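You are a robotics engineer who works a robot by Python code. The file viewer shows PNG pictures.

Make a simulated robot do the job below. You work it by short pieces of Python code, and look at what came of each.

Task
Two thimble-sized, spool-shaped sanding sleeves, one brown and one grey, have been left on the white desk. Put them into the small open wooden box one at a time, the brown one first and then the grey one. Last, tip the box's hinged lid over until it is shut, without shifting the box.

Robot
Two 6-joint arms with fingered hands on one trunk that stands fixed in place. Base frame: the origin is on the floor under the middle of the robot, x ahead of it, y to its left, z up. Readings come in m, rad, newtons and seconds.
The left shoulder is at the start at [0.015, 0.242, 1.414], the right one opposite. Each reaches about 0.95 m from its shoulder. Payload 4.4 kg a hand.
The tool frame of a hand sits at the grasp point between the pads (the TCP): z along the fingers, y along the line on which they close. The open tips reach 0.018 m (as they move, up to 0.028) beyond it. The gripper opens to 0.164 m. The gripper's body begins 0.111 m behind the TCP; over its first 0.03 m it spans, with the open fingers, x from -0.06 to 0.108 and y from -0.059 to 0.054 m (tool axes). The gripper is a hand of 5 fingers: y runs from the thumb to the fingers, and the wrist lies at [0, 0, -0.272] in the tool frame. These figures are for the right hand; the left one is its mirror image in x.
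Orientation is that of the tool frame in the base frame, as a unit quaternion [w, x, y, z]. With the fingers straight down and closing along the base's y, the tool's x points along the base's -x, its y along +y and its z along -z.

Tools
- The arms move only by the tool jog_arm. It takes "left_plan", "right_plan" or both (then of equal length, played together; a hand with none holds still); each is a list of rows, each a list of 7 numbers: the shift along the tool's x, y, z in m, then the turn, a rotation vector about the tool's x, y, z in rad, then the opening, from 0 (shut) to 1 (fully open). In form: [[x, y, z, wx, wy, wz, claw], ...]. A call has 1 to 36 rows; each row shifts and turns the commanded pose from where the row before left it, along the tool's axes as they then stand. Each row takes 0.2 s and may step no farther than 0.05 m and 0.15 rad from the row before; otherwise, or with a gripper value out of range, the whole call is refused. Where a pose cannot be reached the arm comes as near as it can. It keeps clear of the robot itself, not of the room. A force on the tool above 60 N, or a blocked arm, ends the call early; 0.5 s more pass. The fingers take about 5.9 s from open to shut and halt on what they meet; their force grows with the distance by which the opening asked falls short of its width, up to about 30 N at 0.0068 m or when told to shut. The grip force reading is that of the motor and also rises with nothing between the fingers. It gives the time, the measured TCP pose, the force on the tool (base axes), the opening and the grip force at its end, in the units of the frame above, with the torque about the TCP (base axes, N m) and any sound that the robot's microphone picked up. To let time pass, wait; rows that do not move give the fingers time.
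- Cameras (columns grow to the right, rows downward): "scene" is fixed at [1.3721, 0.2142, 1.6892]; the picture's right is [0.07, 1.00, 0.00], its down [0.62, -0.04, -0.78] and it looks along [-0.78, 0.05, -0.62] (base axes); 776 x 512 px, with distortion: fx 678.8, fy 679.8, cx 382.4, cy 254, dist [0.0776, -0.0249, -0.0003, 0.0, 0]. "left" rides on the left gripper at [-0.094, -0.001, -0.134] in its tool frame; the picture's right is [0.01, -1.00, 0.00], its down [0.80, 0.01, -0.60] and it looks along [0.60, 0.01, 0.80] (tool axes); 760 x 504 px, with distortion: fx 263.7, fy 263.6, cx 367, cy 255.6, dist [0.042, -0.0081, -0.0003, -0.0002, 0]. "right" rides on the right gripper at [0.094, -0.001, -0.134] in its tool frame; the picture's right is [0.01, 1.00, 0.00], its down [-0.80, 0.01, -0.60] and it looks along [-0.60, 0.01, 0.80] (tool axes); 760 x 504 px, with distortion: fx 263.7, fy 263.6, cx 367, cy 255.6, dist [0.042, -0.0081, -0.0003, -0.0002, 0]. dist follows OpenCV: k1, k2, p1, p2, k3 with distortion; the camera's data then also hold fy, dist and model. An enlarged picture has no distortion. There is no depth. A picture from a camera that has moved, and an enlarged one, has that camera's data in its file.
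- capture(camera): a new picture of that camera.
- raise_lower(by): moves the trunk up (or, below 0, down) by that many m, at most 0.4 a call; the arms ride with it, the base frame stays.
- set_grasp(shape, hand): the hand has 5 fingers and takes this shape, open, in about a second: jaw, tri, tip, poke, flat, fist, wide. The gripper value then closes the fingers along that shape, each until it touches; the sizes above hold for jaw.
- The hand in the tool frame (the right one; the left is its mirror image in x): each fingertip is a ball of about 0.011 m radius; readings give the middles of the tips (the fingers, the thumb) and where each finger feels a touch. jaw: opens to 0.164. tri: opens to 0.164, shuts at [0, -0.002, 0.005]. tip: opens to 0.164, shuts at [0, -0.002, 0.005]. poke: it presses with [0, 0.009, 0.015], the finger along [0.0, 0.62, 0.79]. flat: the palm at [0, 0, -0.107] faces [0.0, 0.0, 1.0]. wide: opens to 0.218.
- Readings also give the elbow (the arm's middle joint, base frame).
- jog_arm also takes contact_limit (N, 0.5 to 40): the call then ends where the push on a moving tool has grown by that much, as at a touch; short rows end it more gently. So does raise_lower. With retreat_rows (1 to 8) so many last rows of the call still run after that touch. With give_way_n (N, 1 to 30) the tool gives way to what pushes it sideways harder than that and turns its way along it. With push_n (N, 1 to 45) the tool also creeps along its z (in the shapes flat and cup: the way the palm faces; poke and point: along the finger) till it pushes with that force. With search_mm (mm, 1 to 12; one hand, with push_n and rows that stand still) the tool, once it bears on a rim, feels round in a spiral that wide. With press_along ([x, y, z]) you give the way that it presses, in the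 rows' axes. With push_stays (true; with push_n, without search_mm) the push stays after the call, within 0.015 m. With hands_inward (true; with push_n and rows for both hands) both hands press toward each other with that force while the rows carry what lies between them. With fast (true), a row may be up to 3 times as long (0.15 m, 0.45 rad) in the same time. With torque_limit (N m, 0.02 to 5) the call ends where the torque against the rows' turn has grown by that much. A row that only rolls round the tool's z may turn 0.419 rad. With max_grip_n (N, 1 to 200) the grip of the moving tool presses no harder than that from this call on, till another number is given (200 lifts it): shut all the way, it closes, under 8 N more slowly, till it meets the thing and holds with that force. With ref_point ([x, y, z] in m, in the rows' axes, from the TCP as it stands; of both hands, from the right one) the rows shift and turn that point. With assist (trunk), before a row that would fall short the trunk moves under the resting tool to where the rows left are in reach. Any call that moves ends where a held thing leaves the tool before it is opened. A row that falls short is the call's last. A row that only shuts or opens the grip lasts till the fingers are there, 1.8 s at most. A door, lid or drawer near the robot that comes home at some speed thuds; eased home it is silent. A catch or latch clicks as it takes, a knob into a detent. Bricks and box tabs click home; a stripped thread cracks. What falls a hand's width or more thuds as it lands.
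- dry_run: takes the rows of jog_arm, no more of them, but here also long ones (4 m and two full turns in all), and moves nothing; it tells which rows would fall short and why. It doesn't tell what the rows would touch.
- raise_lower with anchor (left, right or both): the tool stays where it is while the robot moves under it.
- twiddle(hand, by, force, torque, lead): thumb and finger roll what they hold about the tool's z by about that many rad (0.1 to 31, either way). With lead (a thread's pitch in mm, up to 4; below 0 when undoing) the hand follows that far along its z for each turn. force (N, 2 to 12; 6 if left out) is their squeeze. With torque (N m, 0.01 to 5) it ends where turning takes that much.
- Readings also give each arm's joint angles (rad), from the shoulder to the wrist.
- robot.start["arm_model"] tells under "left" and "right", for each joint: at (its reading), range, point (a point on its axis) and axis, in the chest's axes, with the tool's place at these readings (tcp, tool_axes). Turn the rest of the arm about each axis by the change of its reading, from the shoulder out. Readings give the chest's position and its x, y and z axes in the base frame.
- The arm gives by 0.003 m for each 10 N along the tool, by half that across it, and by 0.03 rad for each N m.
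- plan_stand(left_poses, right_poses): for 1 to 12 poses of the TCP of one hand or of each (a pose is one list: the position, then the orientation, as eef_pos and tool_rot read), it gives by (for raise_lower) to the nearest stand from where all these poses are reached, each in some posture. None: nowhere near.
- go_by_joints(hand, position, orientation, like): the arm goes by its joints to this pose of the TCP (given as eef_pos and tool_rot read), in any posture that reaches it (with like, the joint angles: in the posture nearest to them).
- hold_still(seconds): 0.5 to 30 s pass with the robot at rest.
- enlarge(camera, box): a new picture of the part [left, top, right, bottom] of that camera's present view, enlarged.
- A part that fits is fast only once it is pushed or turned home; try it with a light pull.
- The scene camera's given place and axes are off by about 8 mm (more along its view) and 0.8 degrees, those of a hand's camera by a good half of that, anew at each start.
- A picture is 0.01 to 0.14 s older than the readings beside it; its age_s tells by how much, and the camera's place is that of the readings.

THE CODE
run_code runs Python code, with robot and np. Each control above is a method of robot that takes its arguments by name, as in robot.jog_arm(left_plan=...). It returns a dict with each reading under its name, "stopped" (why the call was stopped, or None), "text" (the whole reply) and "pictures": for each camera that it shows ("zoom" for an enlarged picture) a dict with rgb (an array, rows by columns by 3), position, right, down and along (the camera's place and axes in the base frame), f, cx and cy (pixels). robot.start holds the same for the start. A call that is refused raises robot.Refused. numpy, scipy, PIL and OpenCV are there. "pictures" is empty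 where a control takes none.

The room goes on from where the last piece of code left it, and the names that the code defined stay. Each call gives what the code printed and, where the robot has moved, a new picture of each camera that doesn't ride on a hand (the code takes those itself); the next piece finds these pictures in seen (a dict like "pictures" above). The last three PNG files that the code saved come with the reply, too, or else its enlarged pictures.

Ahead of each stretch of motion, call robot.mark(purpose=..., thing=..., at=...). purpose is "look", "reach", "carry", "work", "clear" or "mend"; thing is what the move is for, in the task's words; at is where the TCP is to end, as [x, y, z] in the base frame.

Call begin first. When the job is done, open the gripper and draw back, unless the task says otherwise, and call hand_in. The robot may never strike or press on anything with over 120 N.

Request:
begin()

```text
The code runs in /workdir/runs/start0.
time_s: 0.0
left_eef_pos: [0.3202, 0.4856, 1.0719]
left_tool_rot: [-0.001, 0.0, 1.0, -0.002]
left_wrist_force: [-0.9, -0.2, -0.1]
left_ft_torque: [-0.03, -0.04, 0.02]
left_gripper_width: 0.1638
left_grasp_force: 0.0
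left_shape: jaw
left_fingertips: [[-0.0429, 0.0927, 0.0064], [-0.0147, 0.0932, 0.0054], [0.0139, 0.0929, 0.0067], [0.0427, 0.0923, 0.0061], [0.0003, -0.0964, 0.0034]]
left_joint angles: [-0.281, 1.639, 0.0, 2.11, -1.648, 1.297, -1.094]
left_elbow: [0.021, 0.595, 1.4334]
right_eef_pos: [0.6267, 0.0731, 1.1756]
right_tool_rot: [-0.001, 0.001, 1.0, -0.001]
right_wrist_force: [0.0, 0.0, 0.3]
right_ft_torque: [-0.03, 0.0, -0.02]
right_gripper_width: 0.1636
right_grasp_force: 0.2
right_shape: jaw
right_fingertips: [[0.0426, 0.0933, 0.0065], [0.0137, 0.0929, 0.0065], [-0.0138, 0.0935, 0.0067], [-0.0432, 0.0926, 0.0068], [-0.0003, -0.0961, 0.004]]
right_joint angles: [1.349, -0.185, 0.0, 0.763, 0.18, -1.986, -1.016]
right_elbow: [0.3531, -0.0919, 1.3439]
trunk travel left (down, up): [-0.665, 0.077]
chest position: [0.0084, 0.0062, 1.4183]
chest axes: [[1.0, 0.0004, -0.0069], [-0.0004, 1.0, -0.0045], [0.0069, 0.0045, 1.0]]
at 0 s; pictures: scene
```

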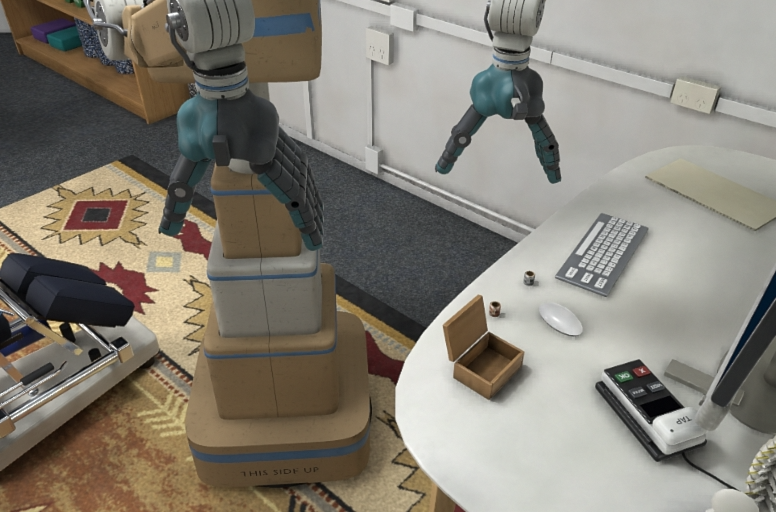

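```python
from PIL import Image
import json
print(robot.start.keys())
print(json.dumps(robot.start['arm_model'],default=str)[:3000])
p=robot.start['pictures']['scene']; print({k:v for k,v in p.items() if k!='rgb'})
z1=robot.enlarge(camera='scene',box=[430,255,570,405])
Image.fromarray(z1['pictures']['zoom']['rgb']).save('z1.png')
print({k:v for k,v in z1['pictures']['zoom'].items() if k!='rgb'})
L0=robot.capture(camera='left')['pictures']['left']; R0=robot.capture(camera='right')['pictures']['right']
Image.fromarray(L0['rgb']).save('l0.png'); Image.fromarray(R0['rgb']).save('r0.png')
print({k:v for k,v in L0.items() if k!='rgb'}); print({k:v for k,v in R0.items() if k!='rgb'})
```

```text
dict_keys(['stopped', 'text', 'time_s', 'left_eef_pos', 'left_tool_rot', 'left_wrist_force', 'left_ft_torque', 'left_gripper_width', 'left_grasp_force', 'left_shape', 'left_fingertips', 'left_joint angles', 'left_elbow', 'right_eef_pos', 'right_tool_rot', 'right_wrist_force', 'right_ft_torque', 'right_gripper_width', 'right_grasp_force', 'right_shape', 'right_fingertips', 'right_joint angles', 'right_elbow', 'trunk travel left (down, up)', 'chest position', 'chest axes', 'pictures', 'arm_model'])
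{"left": {"at": [-0.2817, 1.63939, 0.0, 2.11098, -1.64759, 1.29695, -1.09432], "range": [[-1.15192, 2.96706], [-0.40143, 2.56563], [0.0, 0.0], [0.03491, 2.51327], [-2.86234, 2.86234], [-2.00713, 2.00713], [-3.00197, 3.00197]], "point": [[0.0121, 0.1641, -0.0036], [0.0062, 0.2358, -0.0025], [-0.0006, 0.3413, 0.0061], [0.0131, 0.59, 0.0182], [0.1163, 0.5717, -0.0114], [0.3068, 0.4741, -0.0702], [0.3073, 0.4744, -0.1251]], "axis": [[0.0017, -0.954, -0.2998], [0.962, 0.0834, -0.2599], [0.0, 0.0, 0.0], [-0.2652, 0.0615, -0.9622], [-0.8581, 0.44, 0.2647], [0.4587, 0.8885, 0.0101], [-0.0099, -0.0062, 0.9999]], "slides": [false, false, false, false, false, false, false], "tcp": [0.3095, 0.4757, -0.3421], "tool_axes": [[-1.0, 0.0001, -0.0099], [0.0001, 1.0, 0.0062], [0.0099, 0.0062, -0.9999]]}, "right": {"at": [1.34827, -0.18588, 0.0, 0.76219, 0.17942, -1.98531, -1.01561], "range": [[-1.15192, 2.96706], [-0.40143, 2.56563], [0.0, 0.0], [0.03491, 2.51327], [-2.86234, 2.86234], [-2.00713, 2.00713], [-3.00197, 3.00197]], "point": [[0.0121, -0.1768, -0.0052], [0.0328, -0.2439, 0.0105], [0.1245, -0.2026, -0.0232], [0.345, -0.0973, -0.0731], [0.4395, -0.0454, -0.0573], [0.6112, 0.0607, 0.0349], [0.6118, 0.0612, -0.0201]], "axis": [[-0.0016, -0.9567, 0.2912], [-0.2154, -0.284, -0.9343], [0.0, 0.0, 0.0], [0.4545, -0.876, 0.1615], [0.7739, 0.4781, 0.4152], [0.5259, -0.8505, -0.0009], [0.0111, 0.008, -0.9999]], "slides": [false, false, false, false, false, false, false], "tcp": [0.6142, 0.0629, -0.2371], "tool_axes": [[-0.9999, 0.0014, -0.0111], [0.0013, 1.0, 0.008], [0.0111, 0.008, -0.9999]]}}
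{'position': array([1.3721, 0.2142, 1.6892]), 'right': array([0.0694, 0.9976, 0.    ]), 'down': array([ 0.6218, -0.0432, -0.782 ]), 'along': array([-0.7801,  0.0542, -0.6233]), 'f': 678.8, 'cx': 382.4, 'cy': 254.0, 'fy': 679.8, 'dist': array([ 0.0776, -0.0249, -0.0003,  0.    ,  0.    ]), 'model': 'radial', 'age_s': 0.075}
{'position': array([1.3721, 0.2142, 1.6892]), 'right': array([0.0694, 0.9976, 0.    ]), 'down': array([ 0.6218, -0.0432, -0.782 ]), 'along': array([-0.7801,  0.0542, -0.6233]), 'f': 2333.1, 'cx': -14.0, 'cy': -3.4, 'age_s': 0.075}
{'position': array([0.4153, 0.4841, 1.2054]), 'right': array([-0.0113, -0.9999,  0.0029]), 'down': array([-0.7986,  0.0108,  0.6017]), 'along': array([-0.6017,  0.0045, -0.7987]), 'f': 263.7, 'cx': 367.0, 'cy': 255.6, 'fy': 263.6, 'dist': array([ 0.042 , -0.0081, -0.0003, -0.0002,  0.    ]), 'model': 'radial', 'age_s': 0.035}
{'position': array([0.5343, 0.0737, 1.3108]), 'right': array([-0.0097,  0.9999, -0.0018]), 'down': array([0.8018, 0.0089, 0.5975]), 'along': array([ 0.5975,  0.0043, -0.8018]), 'f': 263.7, 'cx': 367.0, 'cy': 255.6, 'fy': 263.6, 'dist': array([ 0.042 , -0.0081, -0.0003, -0.0002,  0.    ]), 'model': 'radial', 'age_s': 0.037}
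at 0 s; pictures: z1.png, l0.png, r0.png
```

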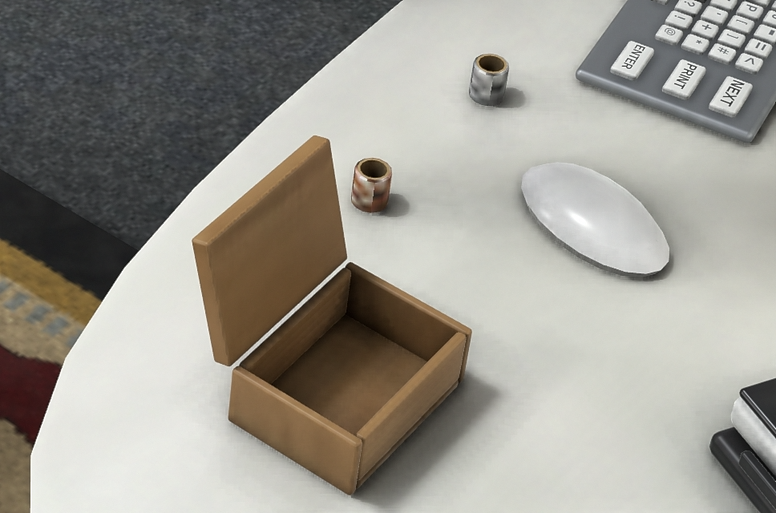

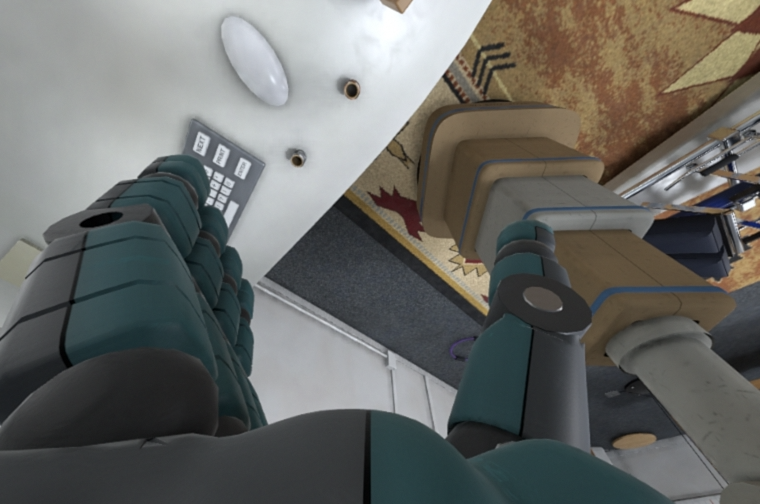

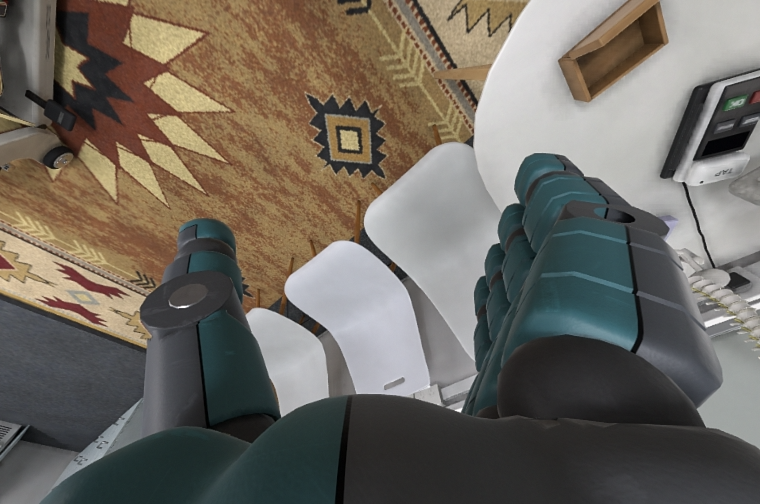

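```python
def zoom(cam,box,name=None):
    z=robot.enlarge(camera=cam,box=box)['pictures']['zoom']
    if name: Image.fromarray(z['rgb']).save(name)
    return z
zl=zoom('left',[255,60,405,180],'zl.png')
zr=zoom('right',[535,0,695,115],'zr.png')
zs=zoom('scene',[465,262,565,328],'zs.png')
zs1=z1['pictures']['zoom']
for z in (zl,zr,zs): print(z['rgb'].shape,{k:v for k,v in z.items() if k!='rgb'})
```

```text
(505, 760, 3) {'position': array([0.4153, 0.4841, 1.2054]), 'right': array([-0.0113, -0.9999,  0.0029]), 'down': array([-0.7986,  0.0108,  0.6017]), 'along': array([-0.6017,  0.0045, -0.7987]), 'f': 1139.4, 'cx': 537.6, 'cy': 827.7, 'age_s': 0.035}
(505, 760, 3) {'position': array([0.5343, 0.0737, 1.3108]), 'right': array([-0.0097,  0.9999, -0.0018]), 'down': array([0.8018, 0.0089, 0.5975]), 'along': array([ 0.5975,  0.0043, -0.8018]), 'f': 1192.7, 'cx': -694.0, 'cy': 1111.4, 'age_s': 0.037}
(513, 776, 3) {'position': array([1.3721, 0.2142, 1.6892]), 'right': array([0.0694, 0.9976, 0.    ]), 'down': array([ 0.6218, -0.0432, -0.782 ]), 'along': array([-0.7801,  0.0542, -0.6233]), 'f': 5289.4, 'cx': -641.0, 'cy': -62.1, 'age_s': 0.075}
at 0 s; pictures: zl.png, zr.png, zs.png
```

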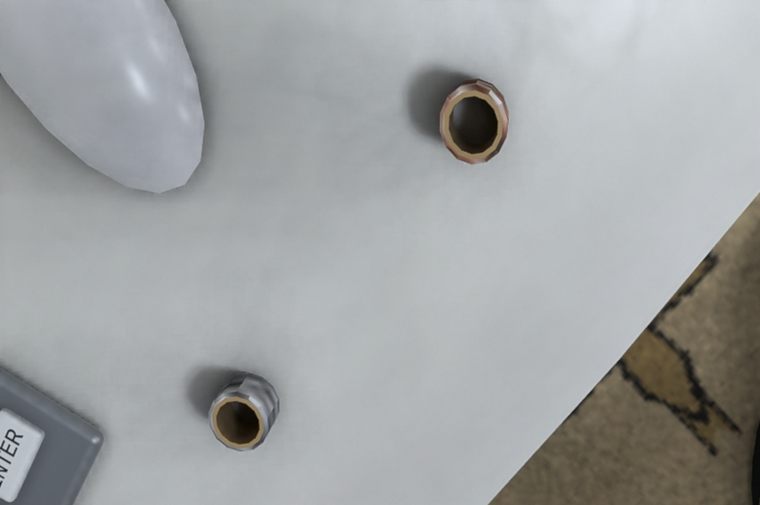

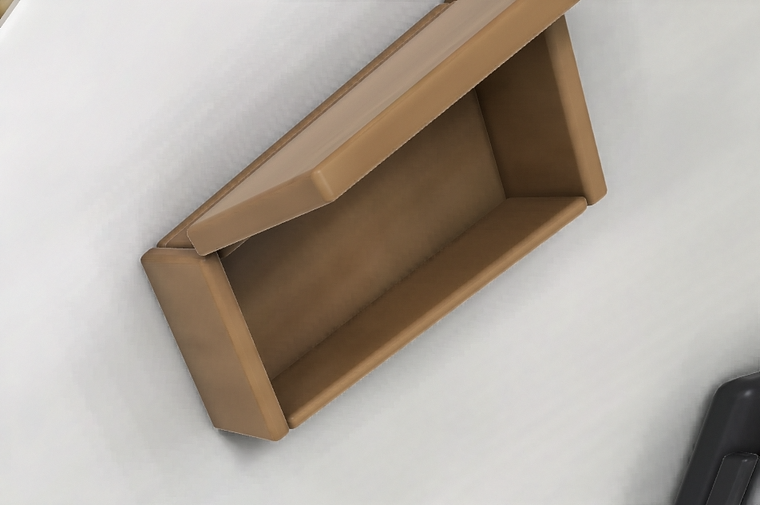

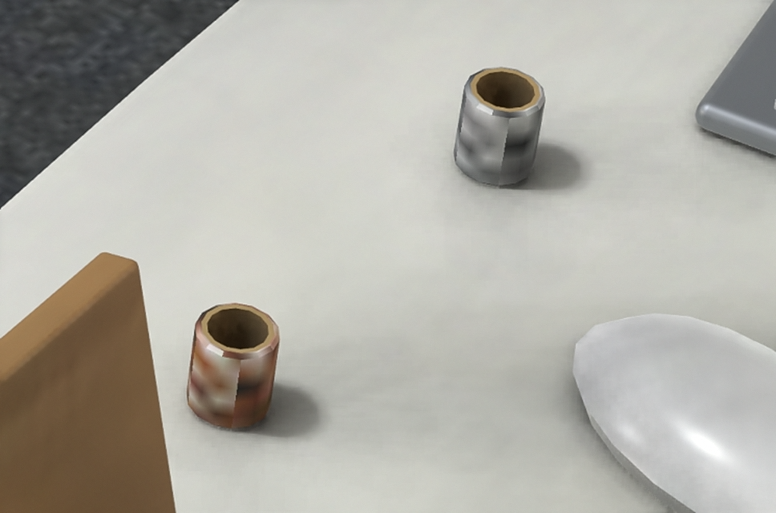

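```python
import cv2
np.set_printoptions(precision=4,suppress=True)
def ray(p,u,v):
    fy=p.get('fy',p['f'])
    if 'dist' in p:
        K=np.array([[p['f'],0,p['cx']],[0,fy,p['cy']],[0,0,1.]])
        x,y=cv2.undistortPoints(np.array([[[u,v]]],float),K,np.array(p['dist'],float))[0,0]
    else: x,y=(u-p['cx'])/p['f'],(v-p['cy'])/fy
    d=np.array(p['right'])*x+np.array(p['down'])*y+np.array(p['along'])
    return np.array(p['position']),d/np.linalg.norm(d)
def tri(*obs):
    A=np.zeros((3,3));b=np.zeros(3);rs=[ray(*o) for o in obs]
    for o,d in rs:
        M=np.eye(3)-np.outer(d,d);A+=M;b+=M@o
    X=np.linalg.solve(A,b)
    return X,np.array([np.linalg.norm(np.cross(X-o,d)) for o,d in rs])
def onz(p,u,v,z):
    o,d=ray(p,u,v);return o+d*(z-o[2])/d[2]
def proj(p,X):
    q=np.array(X)-p['position'];x,y,z=q@p['right'],q@p['down'],q@p['along'];x/=z;y/=z
    if 'dist' in p:
        k=p['dist'];r=x*x+y*y;s=1+k[0]*r+k[1]*r*r
        x,y=x*s+2*k[2]*x*y+k[3]*(r+2*x*x),y*s+k[2]*(r+2*y*y)+2*k[3]*x*y
    return np.array([p['f']*x+p['cx'],p.get('fy',p['f'])*y+p['cy']])
print('brown top',tri((zs,237,328),(zl,473,125)))
print('grey top',tri((zs,504,89),(zl,237,423)))
print('kb corner',tri((zs,703,110),(zl,97,438)))
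# box
print('front near top corner',tri((zs1,360,440),(zr,281,436)))
print('front far top corner',tri((zs1,469,330),(zr,602,195)))
print('lid top near',tri((zs1,200,240),(zr,322,185)))
print('back near top',tri((zs1,236,370),(zr,207,255)))
print('back near bottom',tri((zs1,229,419),(zr,143,258)))
print('front near bottom',tri((zs1,352,494),(zr,216,428)))
zb=zoom('scene',[435,325,535,405],'zb.png')
zl2=zoom('left',[360,0,440,50],'zl2.png')
zlid=zoom('scene',[425,288,525,368],'zlid.png')
```

```text
brown top (array([0.3741, 0.5092, 0.7498]), array([0.004, 0.004]))
grey top (array([0.2698, 0.6086, 0.7368]), array([0.0022, 0.0022]))
kb corner (array([0.257 , 0.6738, 0.7145]), array([0.0005, 0.0005]))
front near top corner (array([0.5984, 0.4591, 0.7717]), array([0.0002, 0.0002]))
front far top corner (array([0.5229, 0.535 , 0.7697]), array([0.0026, 0.0026]))
lid top near (array([0.5224, 0.3843, 0.8453]), array([0.0012, 0.0012]))
back near top (array([0.5411, 0.4054, 0.7662]), array([0.0011, 0.0011]))
back near bottom (array([0.5426, 0.4036, 0.729 ]), array([0.0008, 0.0008]))
front near bottom (array([0.6004, 0.4586, 0.7319]), array([0.0002, 0.0002]))
at 0 s; pictures: zb.png, zl2.png, zlid.png
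```

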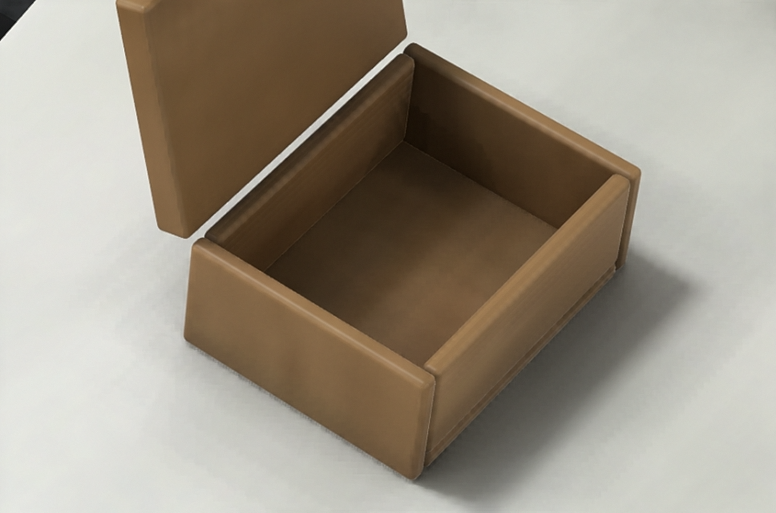

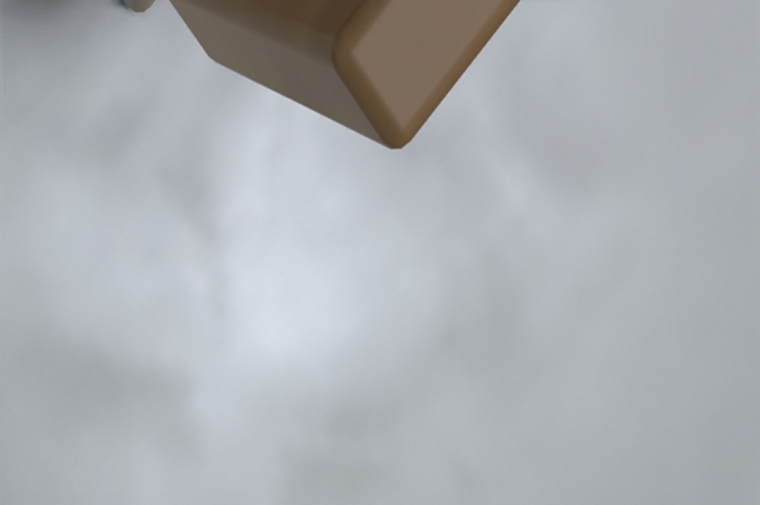

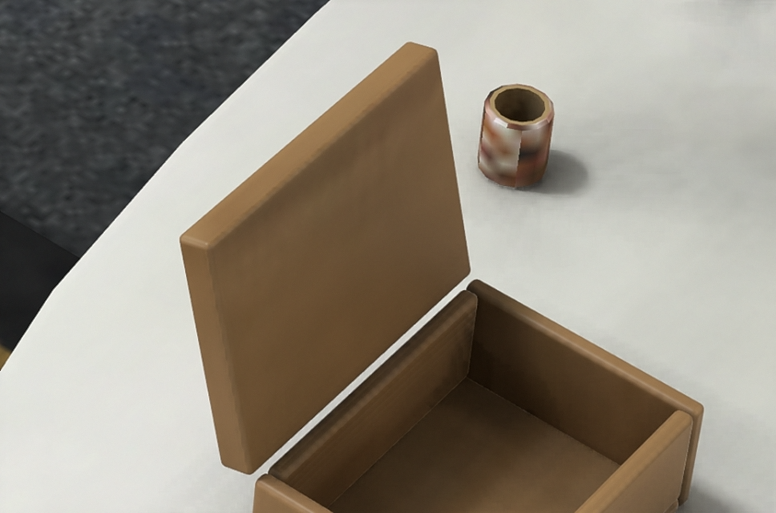

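```python
from scipy.spatial.transform import Rotation as Rot
def q2R(q): return Rot.from_quat([q[1],q[2],q[3],q[0]]).as_matrix()
def R2q(R):
    q=Rot.from_matrix(R).as_quat(); return [float(q[3]),float(q[0]),float(q[1]),float(q[2])]
Rd=np.diag([-1.,1,-1])
def Ryaw(deg): return Rot.from_euler('z',deg,degrees=True).as_matrix()@Rd
S0=robot.start['pictures']['scene']
st=robot.start
zhl=zoom('scene',[420,60,590,195]); zhr=zoom('scene',[140,110,345,260])
for z,h,n in((zhl,'left','zhl.png'),(zhr,'right','zhr.png')):
    im=z['rgb'].copy()
    for t in st[h+'_fingertips']:
        X=np.array(st[h+'_eef_pos'])+q2R(st[h+'_tool_rot'])@np.array(t)
        uv=proj(z,X); r=0.011*z['f']/((X-z['position'])@z['along'])
        print(h,X,uv,r)
        cv2.circle(im,(int(uv[0]),int(uv[1])),int(r),(255,0,0),1)
    Image.fromarray(im).save(n)
for nm,uv in dict(kb1=(556,277),kb2=(607,297),kb3=(648,228),kb4=(601,212),m1=(540,305),m2=(582,333),e1=(430,325),e2=(520,243),e3=(396,400)).items(): print(nm,onz(S0,*uv,0.728))
poses=[[0.374,0.509,0.745]+R2q(Ryaw(45)),[0.532,0.47,0.745]+R2q(Ryaw(45)),[0.532,0.47,0.88]+R2q(Ryaw(45)),[0.27,0.609,0.745]+R2q(Ryaw(90)),[0.27,0.609,0.85]+R2q(Ryaw(90)),[0.374,0.509,0.88]+R2q(Ryaw(45))]
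print(robot.plan_stand(left_poses=poses)['text'])
```

```text
left [0.3631 0.5783 1.065 ] [559.1694 399.8927] 23.903069714561475
left [0.3349 0.5788 1.0661] [544.8824 366.5683] 23.483486732328014
left [0.3063 0.5785 1.0649] [528.5021 338.254 ] 23.046695851881907
left [0.2775 0.5779 1.0655] [512.5819 307.3338] 22.64464147073219
left [0.3199 0.3892 1.0689] [138.9389 359.3949] 23.48958517556318
right [0.5843 0.1665 1.169 ] [609.6972 290.4212] 27.41193363271995
right [0.6132 0.166  1.1689] [607.3658 331.4909] 28.08795818563146
right [0.6407 0.1666 1.1687] [607.6464 372.8257] 28.757207925668567
right [0.6701 0.1656 1.1685] [603.7901 419.1675] 29.51412446275309
right [ 0.6268 -0.023   1.1718] [109.5612 365.134 ] 28.80201037034619
kb1 [0.275  0.6679 0.728 ]
kb2 [0.3453 0.7558 0.728 ]
kb3 [0.1147 0.9295 0.728 ]
kb4 [0.0423 0.8416 0.728 ]
m1 [0.3603 0.6112 0.728 ]
m2 [0.4452 0.6728 0.728 ]
e1 [0.4034 0.3772 0.728 ]
e2 [0.1506 0.6179 0.728 ]
e3 [0.5873 0.2931 0.728 ]
by: -0.1
at 0 s; pictures: scene, zhl.png, zhr.png
```

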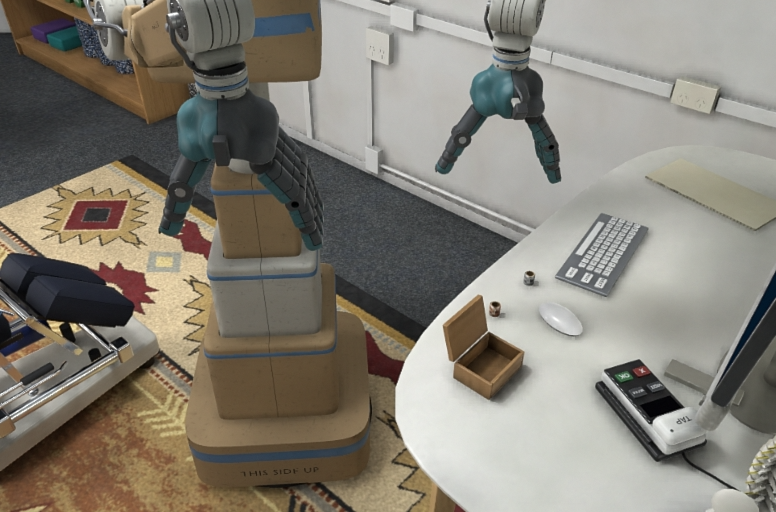

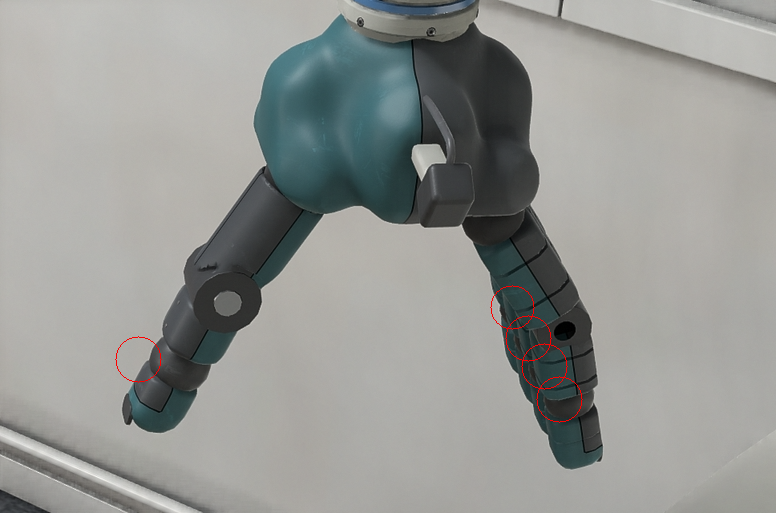

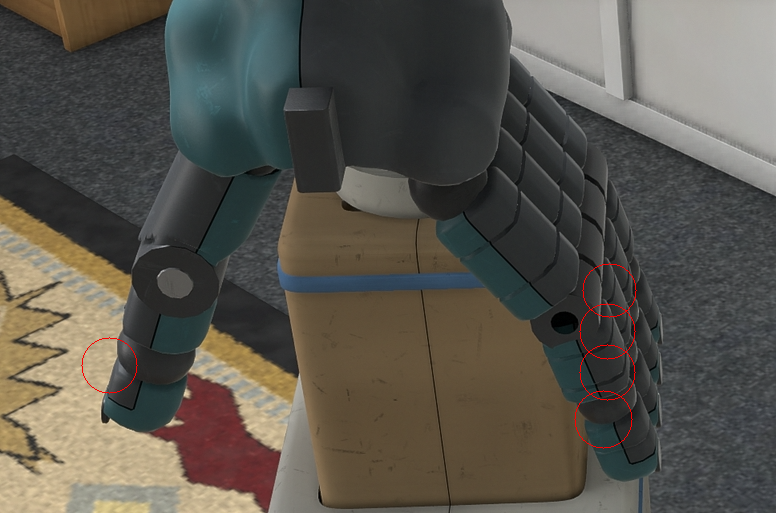

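```python
from scipy.optimize import least_squares
def corr(p,c):
    # c: shift(3) and rotation(3) in the camera's own axes
    Rc=np.array([p['right'],p['down'],p['along']]).T
    R2=Rc@Rot.from_rotvec(c[3:]).as_matrix()
    q=dict(p);q['position']=p['position']+Rc@c[:3];q['right'],q['down'],q['along']=R2.T
    return q
def tipw(s,h,i): return np.array(s[h+'_eef_pos'])+q2R(s[h+'_tool_rot'])@np.array(s[h+'_fingertips'][i])
im=L0['rgb'].copy()
for i in range(5):
    X=tipw(st,'left',i);uv=proj(L0,X);cv2.circle(im,(int(uv[0]),int(uv[1])),int(0.011*263/((X-L0['position'])@L0['along'])),(255,0,0),1)
Image.fromarray(im).save('a.png')
zk=zoom('scene',[550,250,630,303],'zk.png')
zkl=zoom('left',[175,105,285,185],'zkl.png')
```

```text
at 0 s; pictures: a.png, zk.png, zkl.png
```

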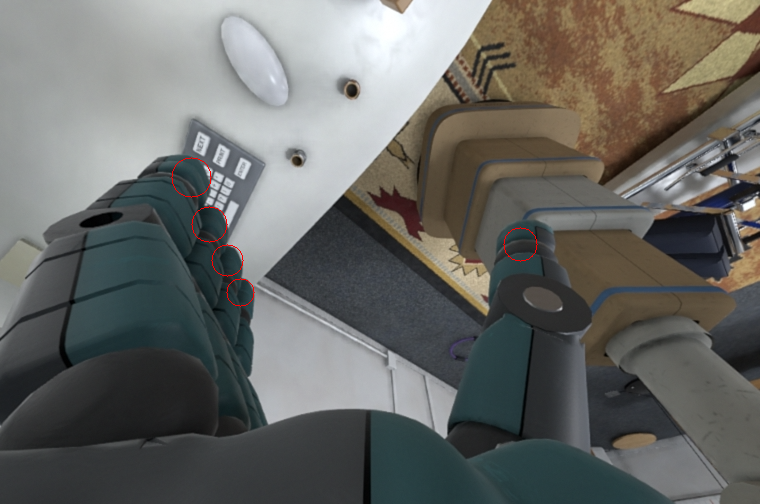

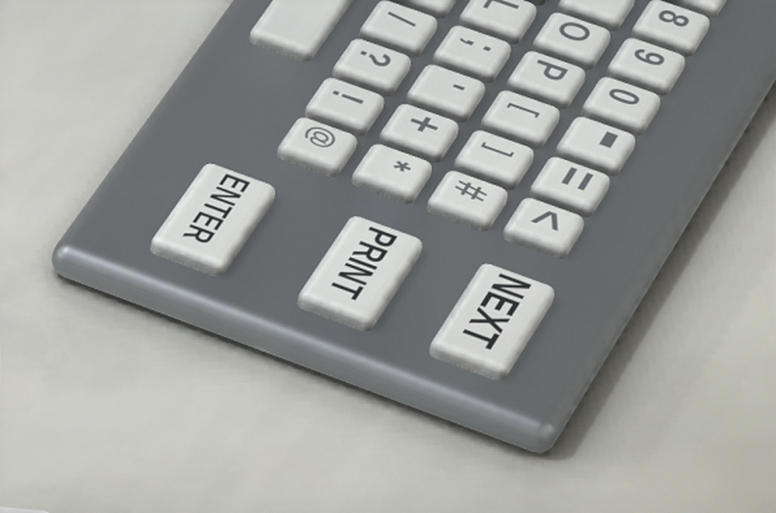

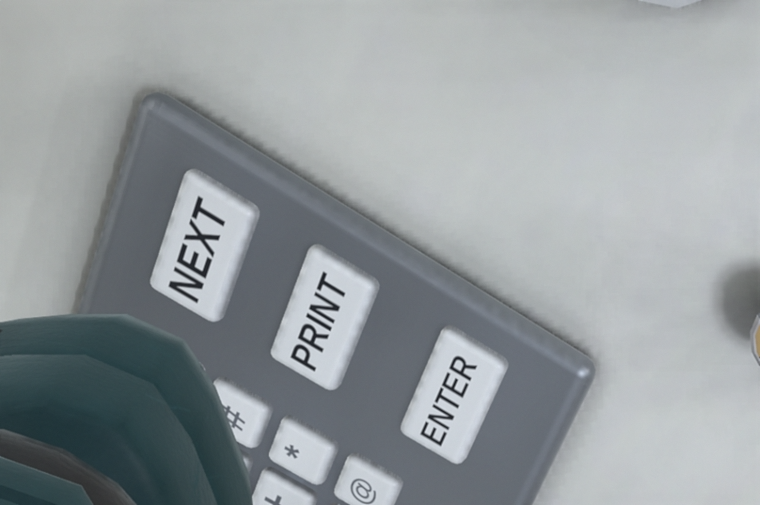

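```python
OBS=[ # name, cam id, picture, u, v, sigma(px)
('brown','s',zs,237,328,3),('brown','l',zl,473,125,2),
('grey','s',zs,504,89,3),('grey','l',zl,237,423,2),
('brownb','s',zs,229,403,4),('greyb','s',zs,495,160,4),
('k1','s',zk,214,210,4),('k1','l',zkl,452,397,3),
('k2','s',zk,362,264,4),('k2','l',zkl,323,319,3),
('k3','s',zk,493,313,4),('k3','l',zkl,203,247,3),
('k4','s',zk,402,167,4),('k4','l',zkl,293,452,3),
('bnt','s',zb,193,239,4),('bnb','s',zb,183,341,4),('fnt','s',zb,431,380,4),('fnb','s',zb,418,483,4),('fft','s',zb,643,168,4),('bft','s',zb,411,40,4),
('bnb','r',zr,138,253,4),('fnt','r',zr,279,444,4),('fnb','r',zr,215,428,4),('fft','r',zr,610,194,4),
('lni','s',zlid,207,245,4),('lno','s',zlid,178,237,4),('lfi','s',zlid,437,48,4),('lfo','s',zlid,409,40,4),
('hni','s',zlid,249,476,4),('hno','s',zlid,222,466,4),('hfi','s',zlid,472,273,4),
('lni','r',zr,331,203,4),('lno','r',zr,315,168,4),('hni','r',zr,199,257,4),('hno','r',zr,185,228,4),
('lfo','l',zl2,398,154,6),('lfi','l',zl2,330,55,6),
]
FIX=[('s',zhl,tipw(st,'left',0),575,444,6),('s',zhl,tipw(st,'left',4),157,407,6),('s',zhr,tipw(st,'right',3),628,450,7),('s',zhr,tipw(st,'right',4),139,400,7)]
names='zd bx by gx gy hs cx cy yaw L W H ang hn hz T LL k1x k1y k2x k2y k3x k3y k4x k4y kz k4z'.split()
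x0=dict(zd=.72,bx=.374,by=.509,gx=.27,gy=.609,hs=.025,cx=.532,cy=.47,yaw=np.pi/4,L=.107,W=.08,H=.04,ang=1.83,hn=-.04,hz=.044,T=.009,LL=.08,k1x=.27,k1y=.69,k2x=.29,k2y=.71,k3x=.31,k3y=.74,k4x=.26,k4y=.74,kz=.735,k4z=.735)
def model(m):
    n=np.array([np.cos(m['yaw']),np.sin(m['yaw']),0]);u=np.array([-n[1],n[0],0]);Z=np.array([0,0,1.]);c=np.array([m['cx'],m['cy'],m['zd']])
    P={'brown':np.array([m['bx'],m['by'],m['zd']+m['hs']]),'grey':np.array([m['gx'],m['gy'],m['zd']+m['hs']]),'brownb':np.array([m['bx'],m['by'],m['zd']]),'greyb':np.array([m['gx'],m['gy'],m['zd']])}
    for k in '123':P['k'+k]=np.array([m['k%sx'%k],m['k%sy'%k],m['kz']])
    P['k4']=np.array([m['k4x'],m['k4y'],m['k4z']])
    for a,sa in(('b',-1),('f',1)):
        for b,sb in(('n',-1),('f',1)):
            for t,h in(('b',0),('t',1)): P[a+b+t]=c+sa*n*m['W']/2+sb*u*m['L']/2+h*Z*m['H']
    d=np.cos(m['ang'])*n+np.sin(m['ang'])*Z;o=-np.sin(m['ang'])*n+np.cos(m['ang'])*Z
    for a,la in(('h',0),('l',1)):
        for b,sb in(('n',-1),('f',1)):
            for t,h in(('i',0),('o',1)): P[a+b+t]=c+n*m['hn']+Z*m['hz']+sb*u*m['L']/2+la*d*m['LL']+h*o*m['T']
    return P
def fit(verbose=True):
    def res(x):
        m=dict(zip(names,x[18:]));P=model(m);C={'s':x[:6],'l':x[6:12],'r':x[12:18]};r=[]
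        for nm,c,p,u,v,s in OBS:r+=list((proj(corr(p,C[c]),P[nm])-[u,v])/s)
        for c,p,X,u,v,s in FIX:r+=list((proj(corr(p,C[c]),X)-[u,v])/s)
        r+=list(C['s']/[.006,.006,.012,.01,.01,.01])
        for k in 'lr':r+=list(C[k]/[.003,.003,.005,.006,.006,.006])
        return np.array(r)
    s=least_squares(res,np.r_[np.zeros(18),[x0[k] for k in names]],loss='soft_l1',x_scale=0.01)
    sd=np.sqrt(np.diag(np.linalg.inv(s.jac.T@s.jac)))
    m=dict(zip(names,s.x[18:]));C={'s':s.x[:6],'l':s.x[6:12],'r':s.x[12:18]}
    if verbose:
        print(C);print(' '.join('%s=%.4f(%.4f)'%(k,m[k],e) for k,e in zip(names,sd[18:])))
        r=s.fun
        print([(o[0],o[1],np.round(r[2*i:2*i+2],1).tolist()) for i,o in enumerate(OBS) if np.abs(r[2*i:2*i+2]).max()>1]);print(r[2*len(OBS):].round(1))
    return m,C
M,C=fit()
```

```text
{'s': array([-0.0008,  0.0014, -0.0106,  0.0162, -0.007 , -0.0012]), 'l': array([ 0.0023,  0.0008, -0.0002, -0.0006, -0.0006,  0.0038]), 'r': array([ 0.0005, -0.0002, -0.0006, -0.    ,  0.0044,  0.0001])}
zd=0.7520(0.0044) bx=0.3748(0.0036) by=0.5012(0.0025) gx=0.2820(0.0042) gy=0.5933(0.0030) hs=0.0258(0.0012) cx=0.5302(0.0030) cy=0.4589(0.0024) yaw=0.7828(0.0061) L=0.1079(0.0010) W=0.0799(0.0011) H=0.0407(0.0013) ang=1.8245(0.0120) hn=-0.0413(0.0009) hz=0.0400(0.0013) T=0.0105(0.0006) LL=0.0792(0.0012) k1x=0.2659(0.0047) k1y=0.6891(0.0036) k2x=0.2866(0.0046) k2y=0.7162(0.0038) k3x=0.3047(0.0045) k3y=0.7400(0.0040) k4x=0.2514(0.0051) k4y=0.7368(0.0041) kz=0.7637(0.0049) k4z=0.7620(0.0054)
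[('fnt', 's', [-0.4, 1.0])]
[-0.2 -0.2  0.  -0.7 -0.3  0.6  0.   0.1 -0.1  0.2 -0.9  1.6 -0.7 -0.1
  0.8  0.3 -0.  -0.1 -0.1  0.6  0.2 -0.1 -0.1 -0.   0.7  0. ]
at 0 s; pictures: none, as the robot has not moved
```

```python
AM=robot.start['arm_model']['left']
def fk(q,chest,cax):
    R=np.eye(3);t=np.zeros(3)
    for i in range(7):
        a=np.array(AM['axis'][i]);
        if not a.any(): continue
        p=np.array(AM['point'][i]);Ri=Rot.from_rotvec(a/np.linalg.norm(a)*(q[i]-AM['at'][i])).as_matrix()
        t=t+R@(p-Ri@p);R=R@Ri
    Cc=np.array(cax).T
    return np.array(chest)+Cc@(R@np.array(AM['tcp'])+t),Cc@R@np.array(AM['tool_axes']).T
def ik(P,R,chest,cax,q0):
    idx=[0,1,3,4,5,6];rg=np.array(AM['range'])[idx]
    def f(x):
        q=np.zeros(7);q[idx]=x;p,r=fk(q,chest,cax);return np.r_[p-P,0.3*Rot.from_matrix(r@R.T).as_rotvec()]
    s=least_squares(f,np.array(q0)[idx],bounds=(rg[:,0],rg[:,1]));q=np.zeros(7);q[idx]=s.x
    return q,np.linalg.norm(s.fun)
for dz in(-.1,-.14,-.2):
    print(dz)
    for P,y in(([.375,.501,.77],45),([.375,.501,.92],45),([.53,.459,.77],45),([.53,.459,.92],45),([.282,.593,.77],45),([.282,.593,.77],90),([.282,.593,.77],110),([.46,.39,.86],45),([.57,.5,.81],45),([.57,.5,.81],-45)):
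        q,e=ik(np.array(P),Ryaw(y),np.array(st['chest position'])+[0,0,dz],st['chest axes'],st['left_joint angles']);print(P,y,q.round(2),round(e,4))
```

```text
-0.1
[0.375, 0.501, 0.77] 45 [-0.01  0.76  0.    1.61 -2.38  1.59 -0.76] 0.0
[0.375, 0.501, 0.92] 45 [ 0.01  1.12  0.    1.86 -2.    1.71 -0.52] 0.0
[0.53, 0.459, 0.77] 45 [ 0.45  0.54  0.    1.11 -2.62  1.6  -0.89] 0.0
[0.53, 0.459, 0.92] 45 [ 0.51  0.7   0.    1.41 -2.45  1.93 -0.74] 0.0
[0.282, 0.593, 0.77] 45 [-0.28  1.05  0.    1.6  -2.09  1.32 -0.85] 0.0
[0.282, 0.593, 0.77] 90 [-0.28  1.05  0.    1.6  -2.09  1.32 -0.06] 0.0
[0.282, 0.593, 0.77] 110 [-0.28  1.05  0.    1.6  -2.09  1.32  0.29] 0.0
[0.46, 0.39, 0.86] 45 [ 0.28  0.56  0.    1.71 -2.54  1.95 -0.62] 0.0
[0.57, 0.5, 0.81] 45 [ 0.62  0.61  0.    0.88 -2.6   1.58 -0.98] 0.0
[0.57, 0.5, 0.81] -45 [ 0.62  0.61  0.    0.88 -2.6   1.58 -2.56] 0.0
-0.14
[0.375, 0.501, 0.77] 45 [-0.01  0.85  0.    1.7  -2.29  1.64 -0.7 ] 0.0
[0.375, 0.501, 0.92] 45 [ 0.03  1.24  0.    1.9  -1.88  1.7  -0.46] 0.0
[0.53, 0.459, 0.77] 45 [ 0.45  0.58  0.    1.22 -2.58  1.7  -0.85] 0.0
[0.53, 0.459, 0.92] 45 [ 0.55  0.75  0.    1.45 -2.39  2.   -0.7 ] 0.0
[0.282, 0.593, 0.77] 45 [-0.32  1.17  0.    1.68 -1.98  1.3  -0.78] 0.0
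[0.282, 0.593, 0.77] 90 [-0.32  1.17  0.    1.68 -1.98  1.3   0.01] 0.0
[0.282, 0.593, 0.77] 110 [-0.32  1.17  0.    1.68 -1.98  1.3   0.36] 0.0
[0.46, 0.39, 0.86] 45 [ 0.3   0.62  0.    1.77 -2.45  2.01 -0.56] 0.0038
[0.57, 0.5, 0.81] 45 [ 0.62  0.65  0.    0.99 -2.56  1.68 -0.95] 0.0
[0.57, 0.5, 0.81] -45 [ 0.62  0.65  0.    0.99 -2.56  1.68 -2.52] 0.0
-0.2
[0.375, 0.501, 0.77] 45 [-0.    0.99  0.    1.8  -2.14  1.69 -0.59] 0.0
[0.375, 0.501, 0.92] 45 [ 0.06  1.42  0.    1.93 -1.7   1.67 -0.41] 0.0
[0.53, 0.459, 0.77] 45 [ 0.47  0.65  0.    1.34 -2.51  1.83 -0.79] 0.0
[0.53, 0.459, 0.92] 45 [ 0.56  0.86  0.    1.52 -2.23  2.01 -0.64] 0.0222
[0.282, 0.593, 0.77] 45 [-0.42  1.42  0.    1.78 -1.78  1.21 -0.69] 0.0
[0.282, 0.593, 0.77] 90 [-0.42  1.42  0.    1.78 -1.78  1.21  0.09] 0.0
[0.282, 0.593, 0.77] 110 [-0.42  1.42  0.    1.78 -1.78  1.21  0.44] 0.0
[0.46, 0.39, 0.86] 45 [ 0.32  0.78  0.    1.86 -2.23  2.01 -0.45] 0.0221
[0.57, 0.5, 0.81] 45 [ 0.64  0.7   0.    1.1  -2.51  1.82 -0.9 ] 0.0
[0.57, 0.5, 0.81] -45 [ 0.64  0.7   0.    1.1  -2.51  1.82 -2.47] 0.0
at 0 s; pictures: none, as the robot has not moved
```

```python
robot.mark(purpose='reach',thing='brown sanding sleeve',at=[0.375,0.501,0.775])
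r=robot.raise_lower(by=-0.1);print(r['stopped'])
r=robot.set_grasp(shape='tri',hand='left');print(r['text'])
L1=robot.capture(camera='left')['pictures']['left'];Image.fromarray(L1['rgb']).save('l1.png')
zh=zoom('scene',[420,95,600,235],'zh.png')
```

```text
None
time_s: 2.7
left_eef_pos: [0.321, 0.4855, 0.9728]
left_tool_rot: [-0.002, 0.0, 1.0, -0.002]
left_wrist_force: [-1.0, -1.2, -0.1]
left_ft_torque: [0.0, 0.03, -0.01]
left_gripper_width: 0.1638
left_grasp_force: 0.0
left_shape: tri
left_fingertips: [[-0.0429, 0.0927, 0.0064], [-0.0147, 0.0932, 0.0054], [0.0139, 0.0929, 0.0067], [0.0427, 0.0923, 0.0061], [0.0003, -0.0964, 0.0034]]
left_joint angles: [-0.297, 1.672, 0.0, 2.112, -1.627, 1.262, -1.094]
left_elbow: [0.0241, 0.5973, 1.3452]
right_eef_pos: [0.6275, 0.0719, 1.0771]
right_tool_rot: [-0.002, 0.001, 1.0, -0.001]
right_wrist_force: [0.2, 0.4, -0.2]
right_ft_torque: [-0.02, 0.0, 0.0]
right_gripper_width: 0.1636
right_grasp_force: 0.0
right_shape: jaw
right_fingertips: [[0.0426, 0.0933, 0.0065], [0.0137, 0.0929, 0.0065], [-0.0138, 0.0935, 0.0067], [-0.0432, 0.0926, 0.0068], [-0.0003, -0.0961, 0.004]]
right_joint angles: [1.349, -0.187, 0.0, 0.775, 0.176, -1.995, -1.014]
right_elbow: [0.354, -0.0922, 1.2397]
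trunk travel left (down, up): [-0.565, 0.177]
chest position: [0.0094, 0.0062, 1.3174]
chest axes: [[0.9999, -0.0001, -0.0137], [0.0, 1.0, -0.0044], [0.0137, 0.0044, 0.9999]]
at 3 s; pictures: scene, l1.png, zh.png
```

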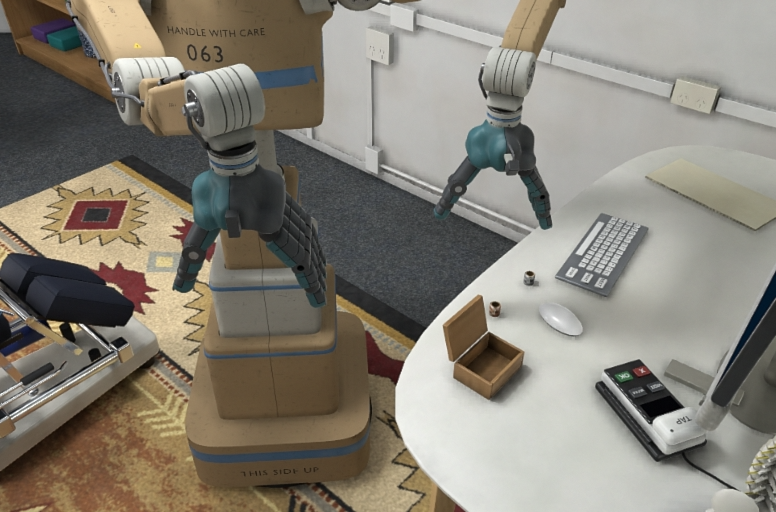

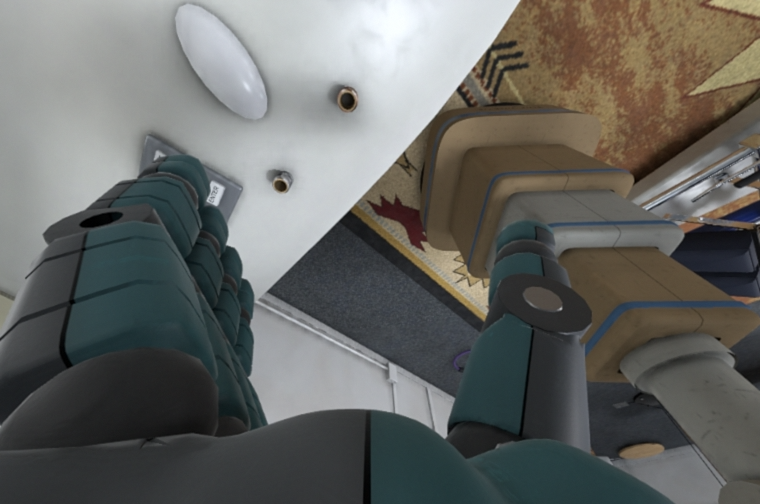

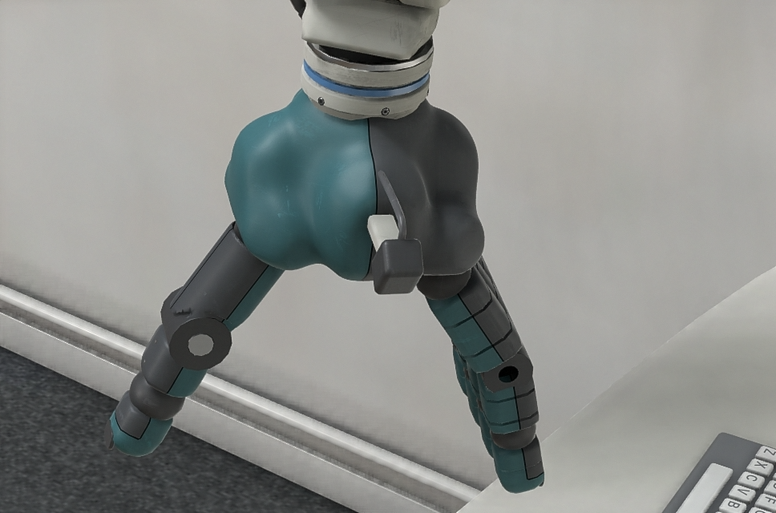

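```python
zl_b=zoom('left',[240,75,400,205])
s1=r; zh1=zh
cur=r
from scipy.spatial.transform import Slerp
def pose(s): return np.array(s['left_eef_pos']),q2R(s['left_tool_rot'])
def rows_from(P0,R0_,path):
    rows=[];P,R=P0,R0_
    for p,Rn,g in path:
        rows.append([float(v) for v in np.r_[R.T@(p-P),Rot.from_matrix(R.T@Rn).as_rotvec(),g]]);P,R=p,Rn
    return rows
def ease(t): return t*t*(3-2*t)
def line(P0,R0_,P1,R1,g,n):
    sl=Slerp([0,1],Rot.from_matrix([R0_,R1]))
    return [(P0+(np.array(P1)-P0)*ease(i/n),sl(ease(i/n)).as_matrix(),g) for i in range(1,n+1)]
def show(s):
    print({k:s[k] for k in s if k in('stopped','time_s') or (k.startswith('left_') and k!='left_elbow')})
    ex=[l for l in s['text'].split('\n') if not l.startswith(('left_','right_','chest','trunk','time_s'))]
    if ex: print(ex)
def run(path,**kw):
    global cur
    rows=rows_from(*pose(cur),path)
    cur=robot.jog_arm(left_plan=rows,**kw);show(cur);return cur
def dry(path): print(robot.dry_run(left_plan=rows_from(*pose(cur),path))['text'])
path=line(*pose(cur),[0.375,0.501,0.905],Ryaw(45),0.28,20)
dry(path)
run(path);s2=cur
L2=robot.capture(camera='left')['pictures']['left'];Image.fromarray(L2['rgb']).save('l2.png')
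zh2=zoom('scene',[410,130,600,330],'zh.png')
Image.fromarray(zl_b['rgb']).save('zl_b.png')
```

```text
every row is in reach
left fingertips at the last pose, as now bent (base frame): [[0.338, 0.596, 0.899], [0.317, 0.576, 0.899], [0.297, 0.556, 0.899], [0.277, 0.536, 0.898], [0.442, 0.432, 0.902]]
{'stopped': None, 'time_s': 7.6, 'left_eef_pos': [0.3718, 0.4999, 0.9042], 'left_tool_rot': [0.0, -0.38, 0.925, -0.002], 'left_wrist_force': [-0.1, -0.7, 0.0], 'left_ft_torque': [0.0, -0.01, 0.02], 'left_gripper_width': 0.046, 'left_grasp_force': 0.1, 'left_shape': 'tri', 'left_fingertips': [[-0.0429, 0.0342, 0.0057], [-0.014, 0.034, 0.0062], [0.0138, 0.0338, 0.0059], [0.0427, 0.0337, 0.0058], [0.0003, -0.0361, 0.0024]], 'left_joint angles': [-0.026, 1.108, 0.0, 1.892, -2.025, 1.674, -0.51]}
["left joints allow a turn about the tool's z of: [2.443, -3.491]"]
at 8 s; pictures: scene, l2.png, zh.png, zl_b.png
```

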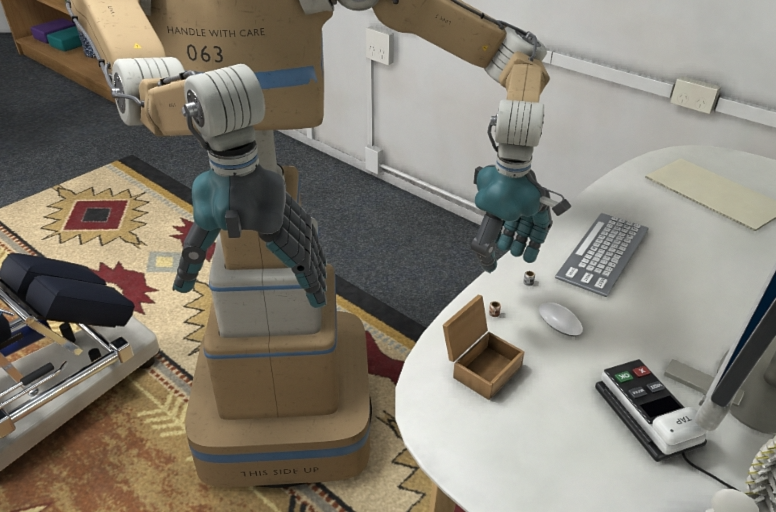

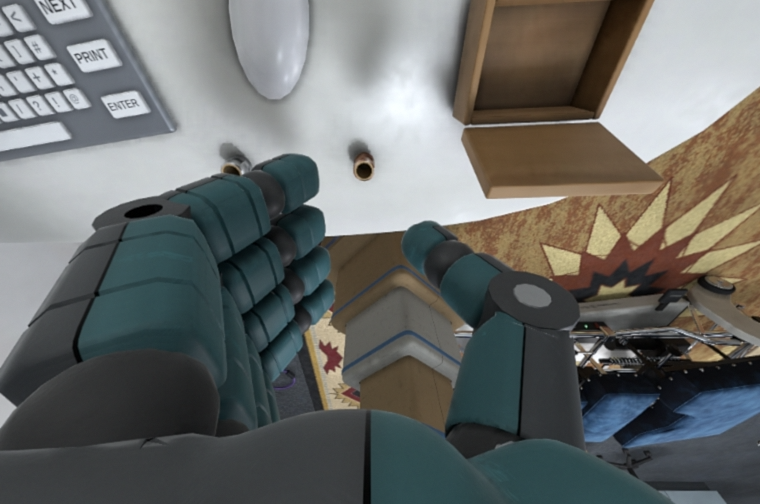

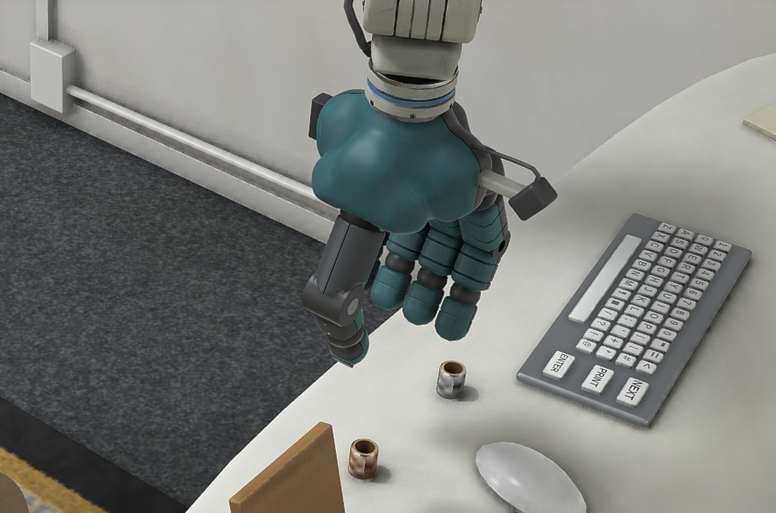

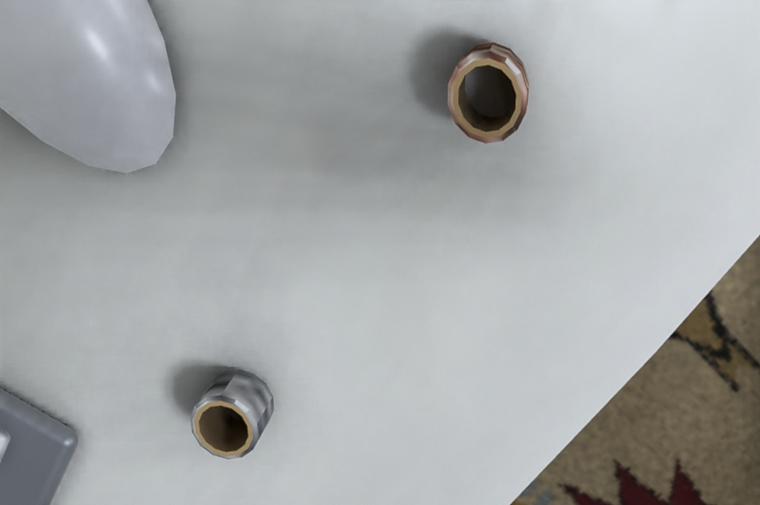

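```python
za=zoom('left',[320,135,410,195],'za.png')
zc=zoom('left',[440,0,680,205],'zc.png')
zd_=zoom('left',[20,0,260,185],'zd.png')
```

```text
at 8 s; pictures: za.png, zc.png, zd.png
```

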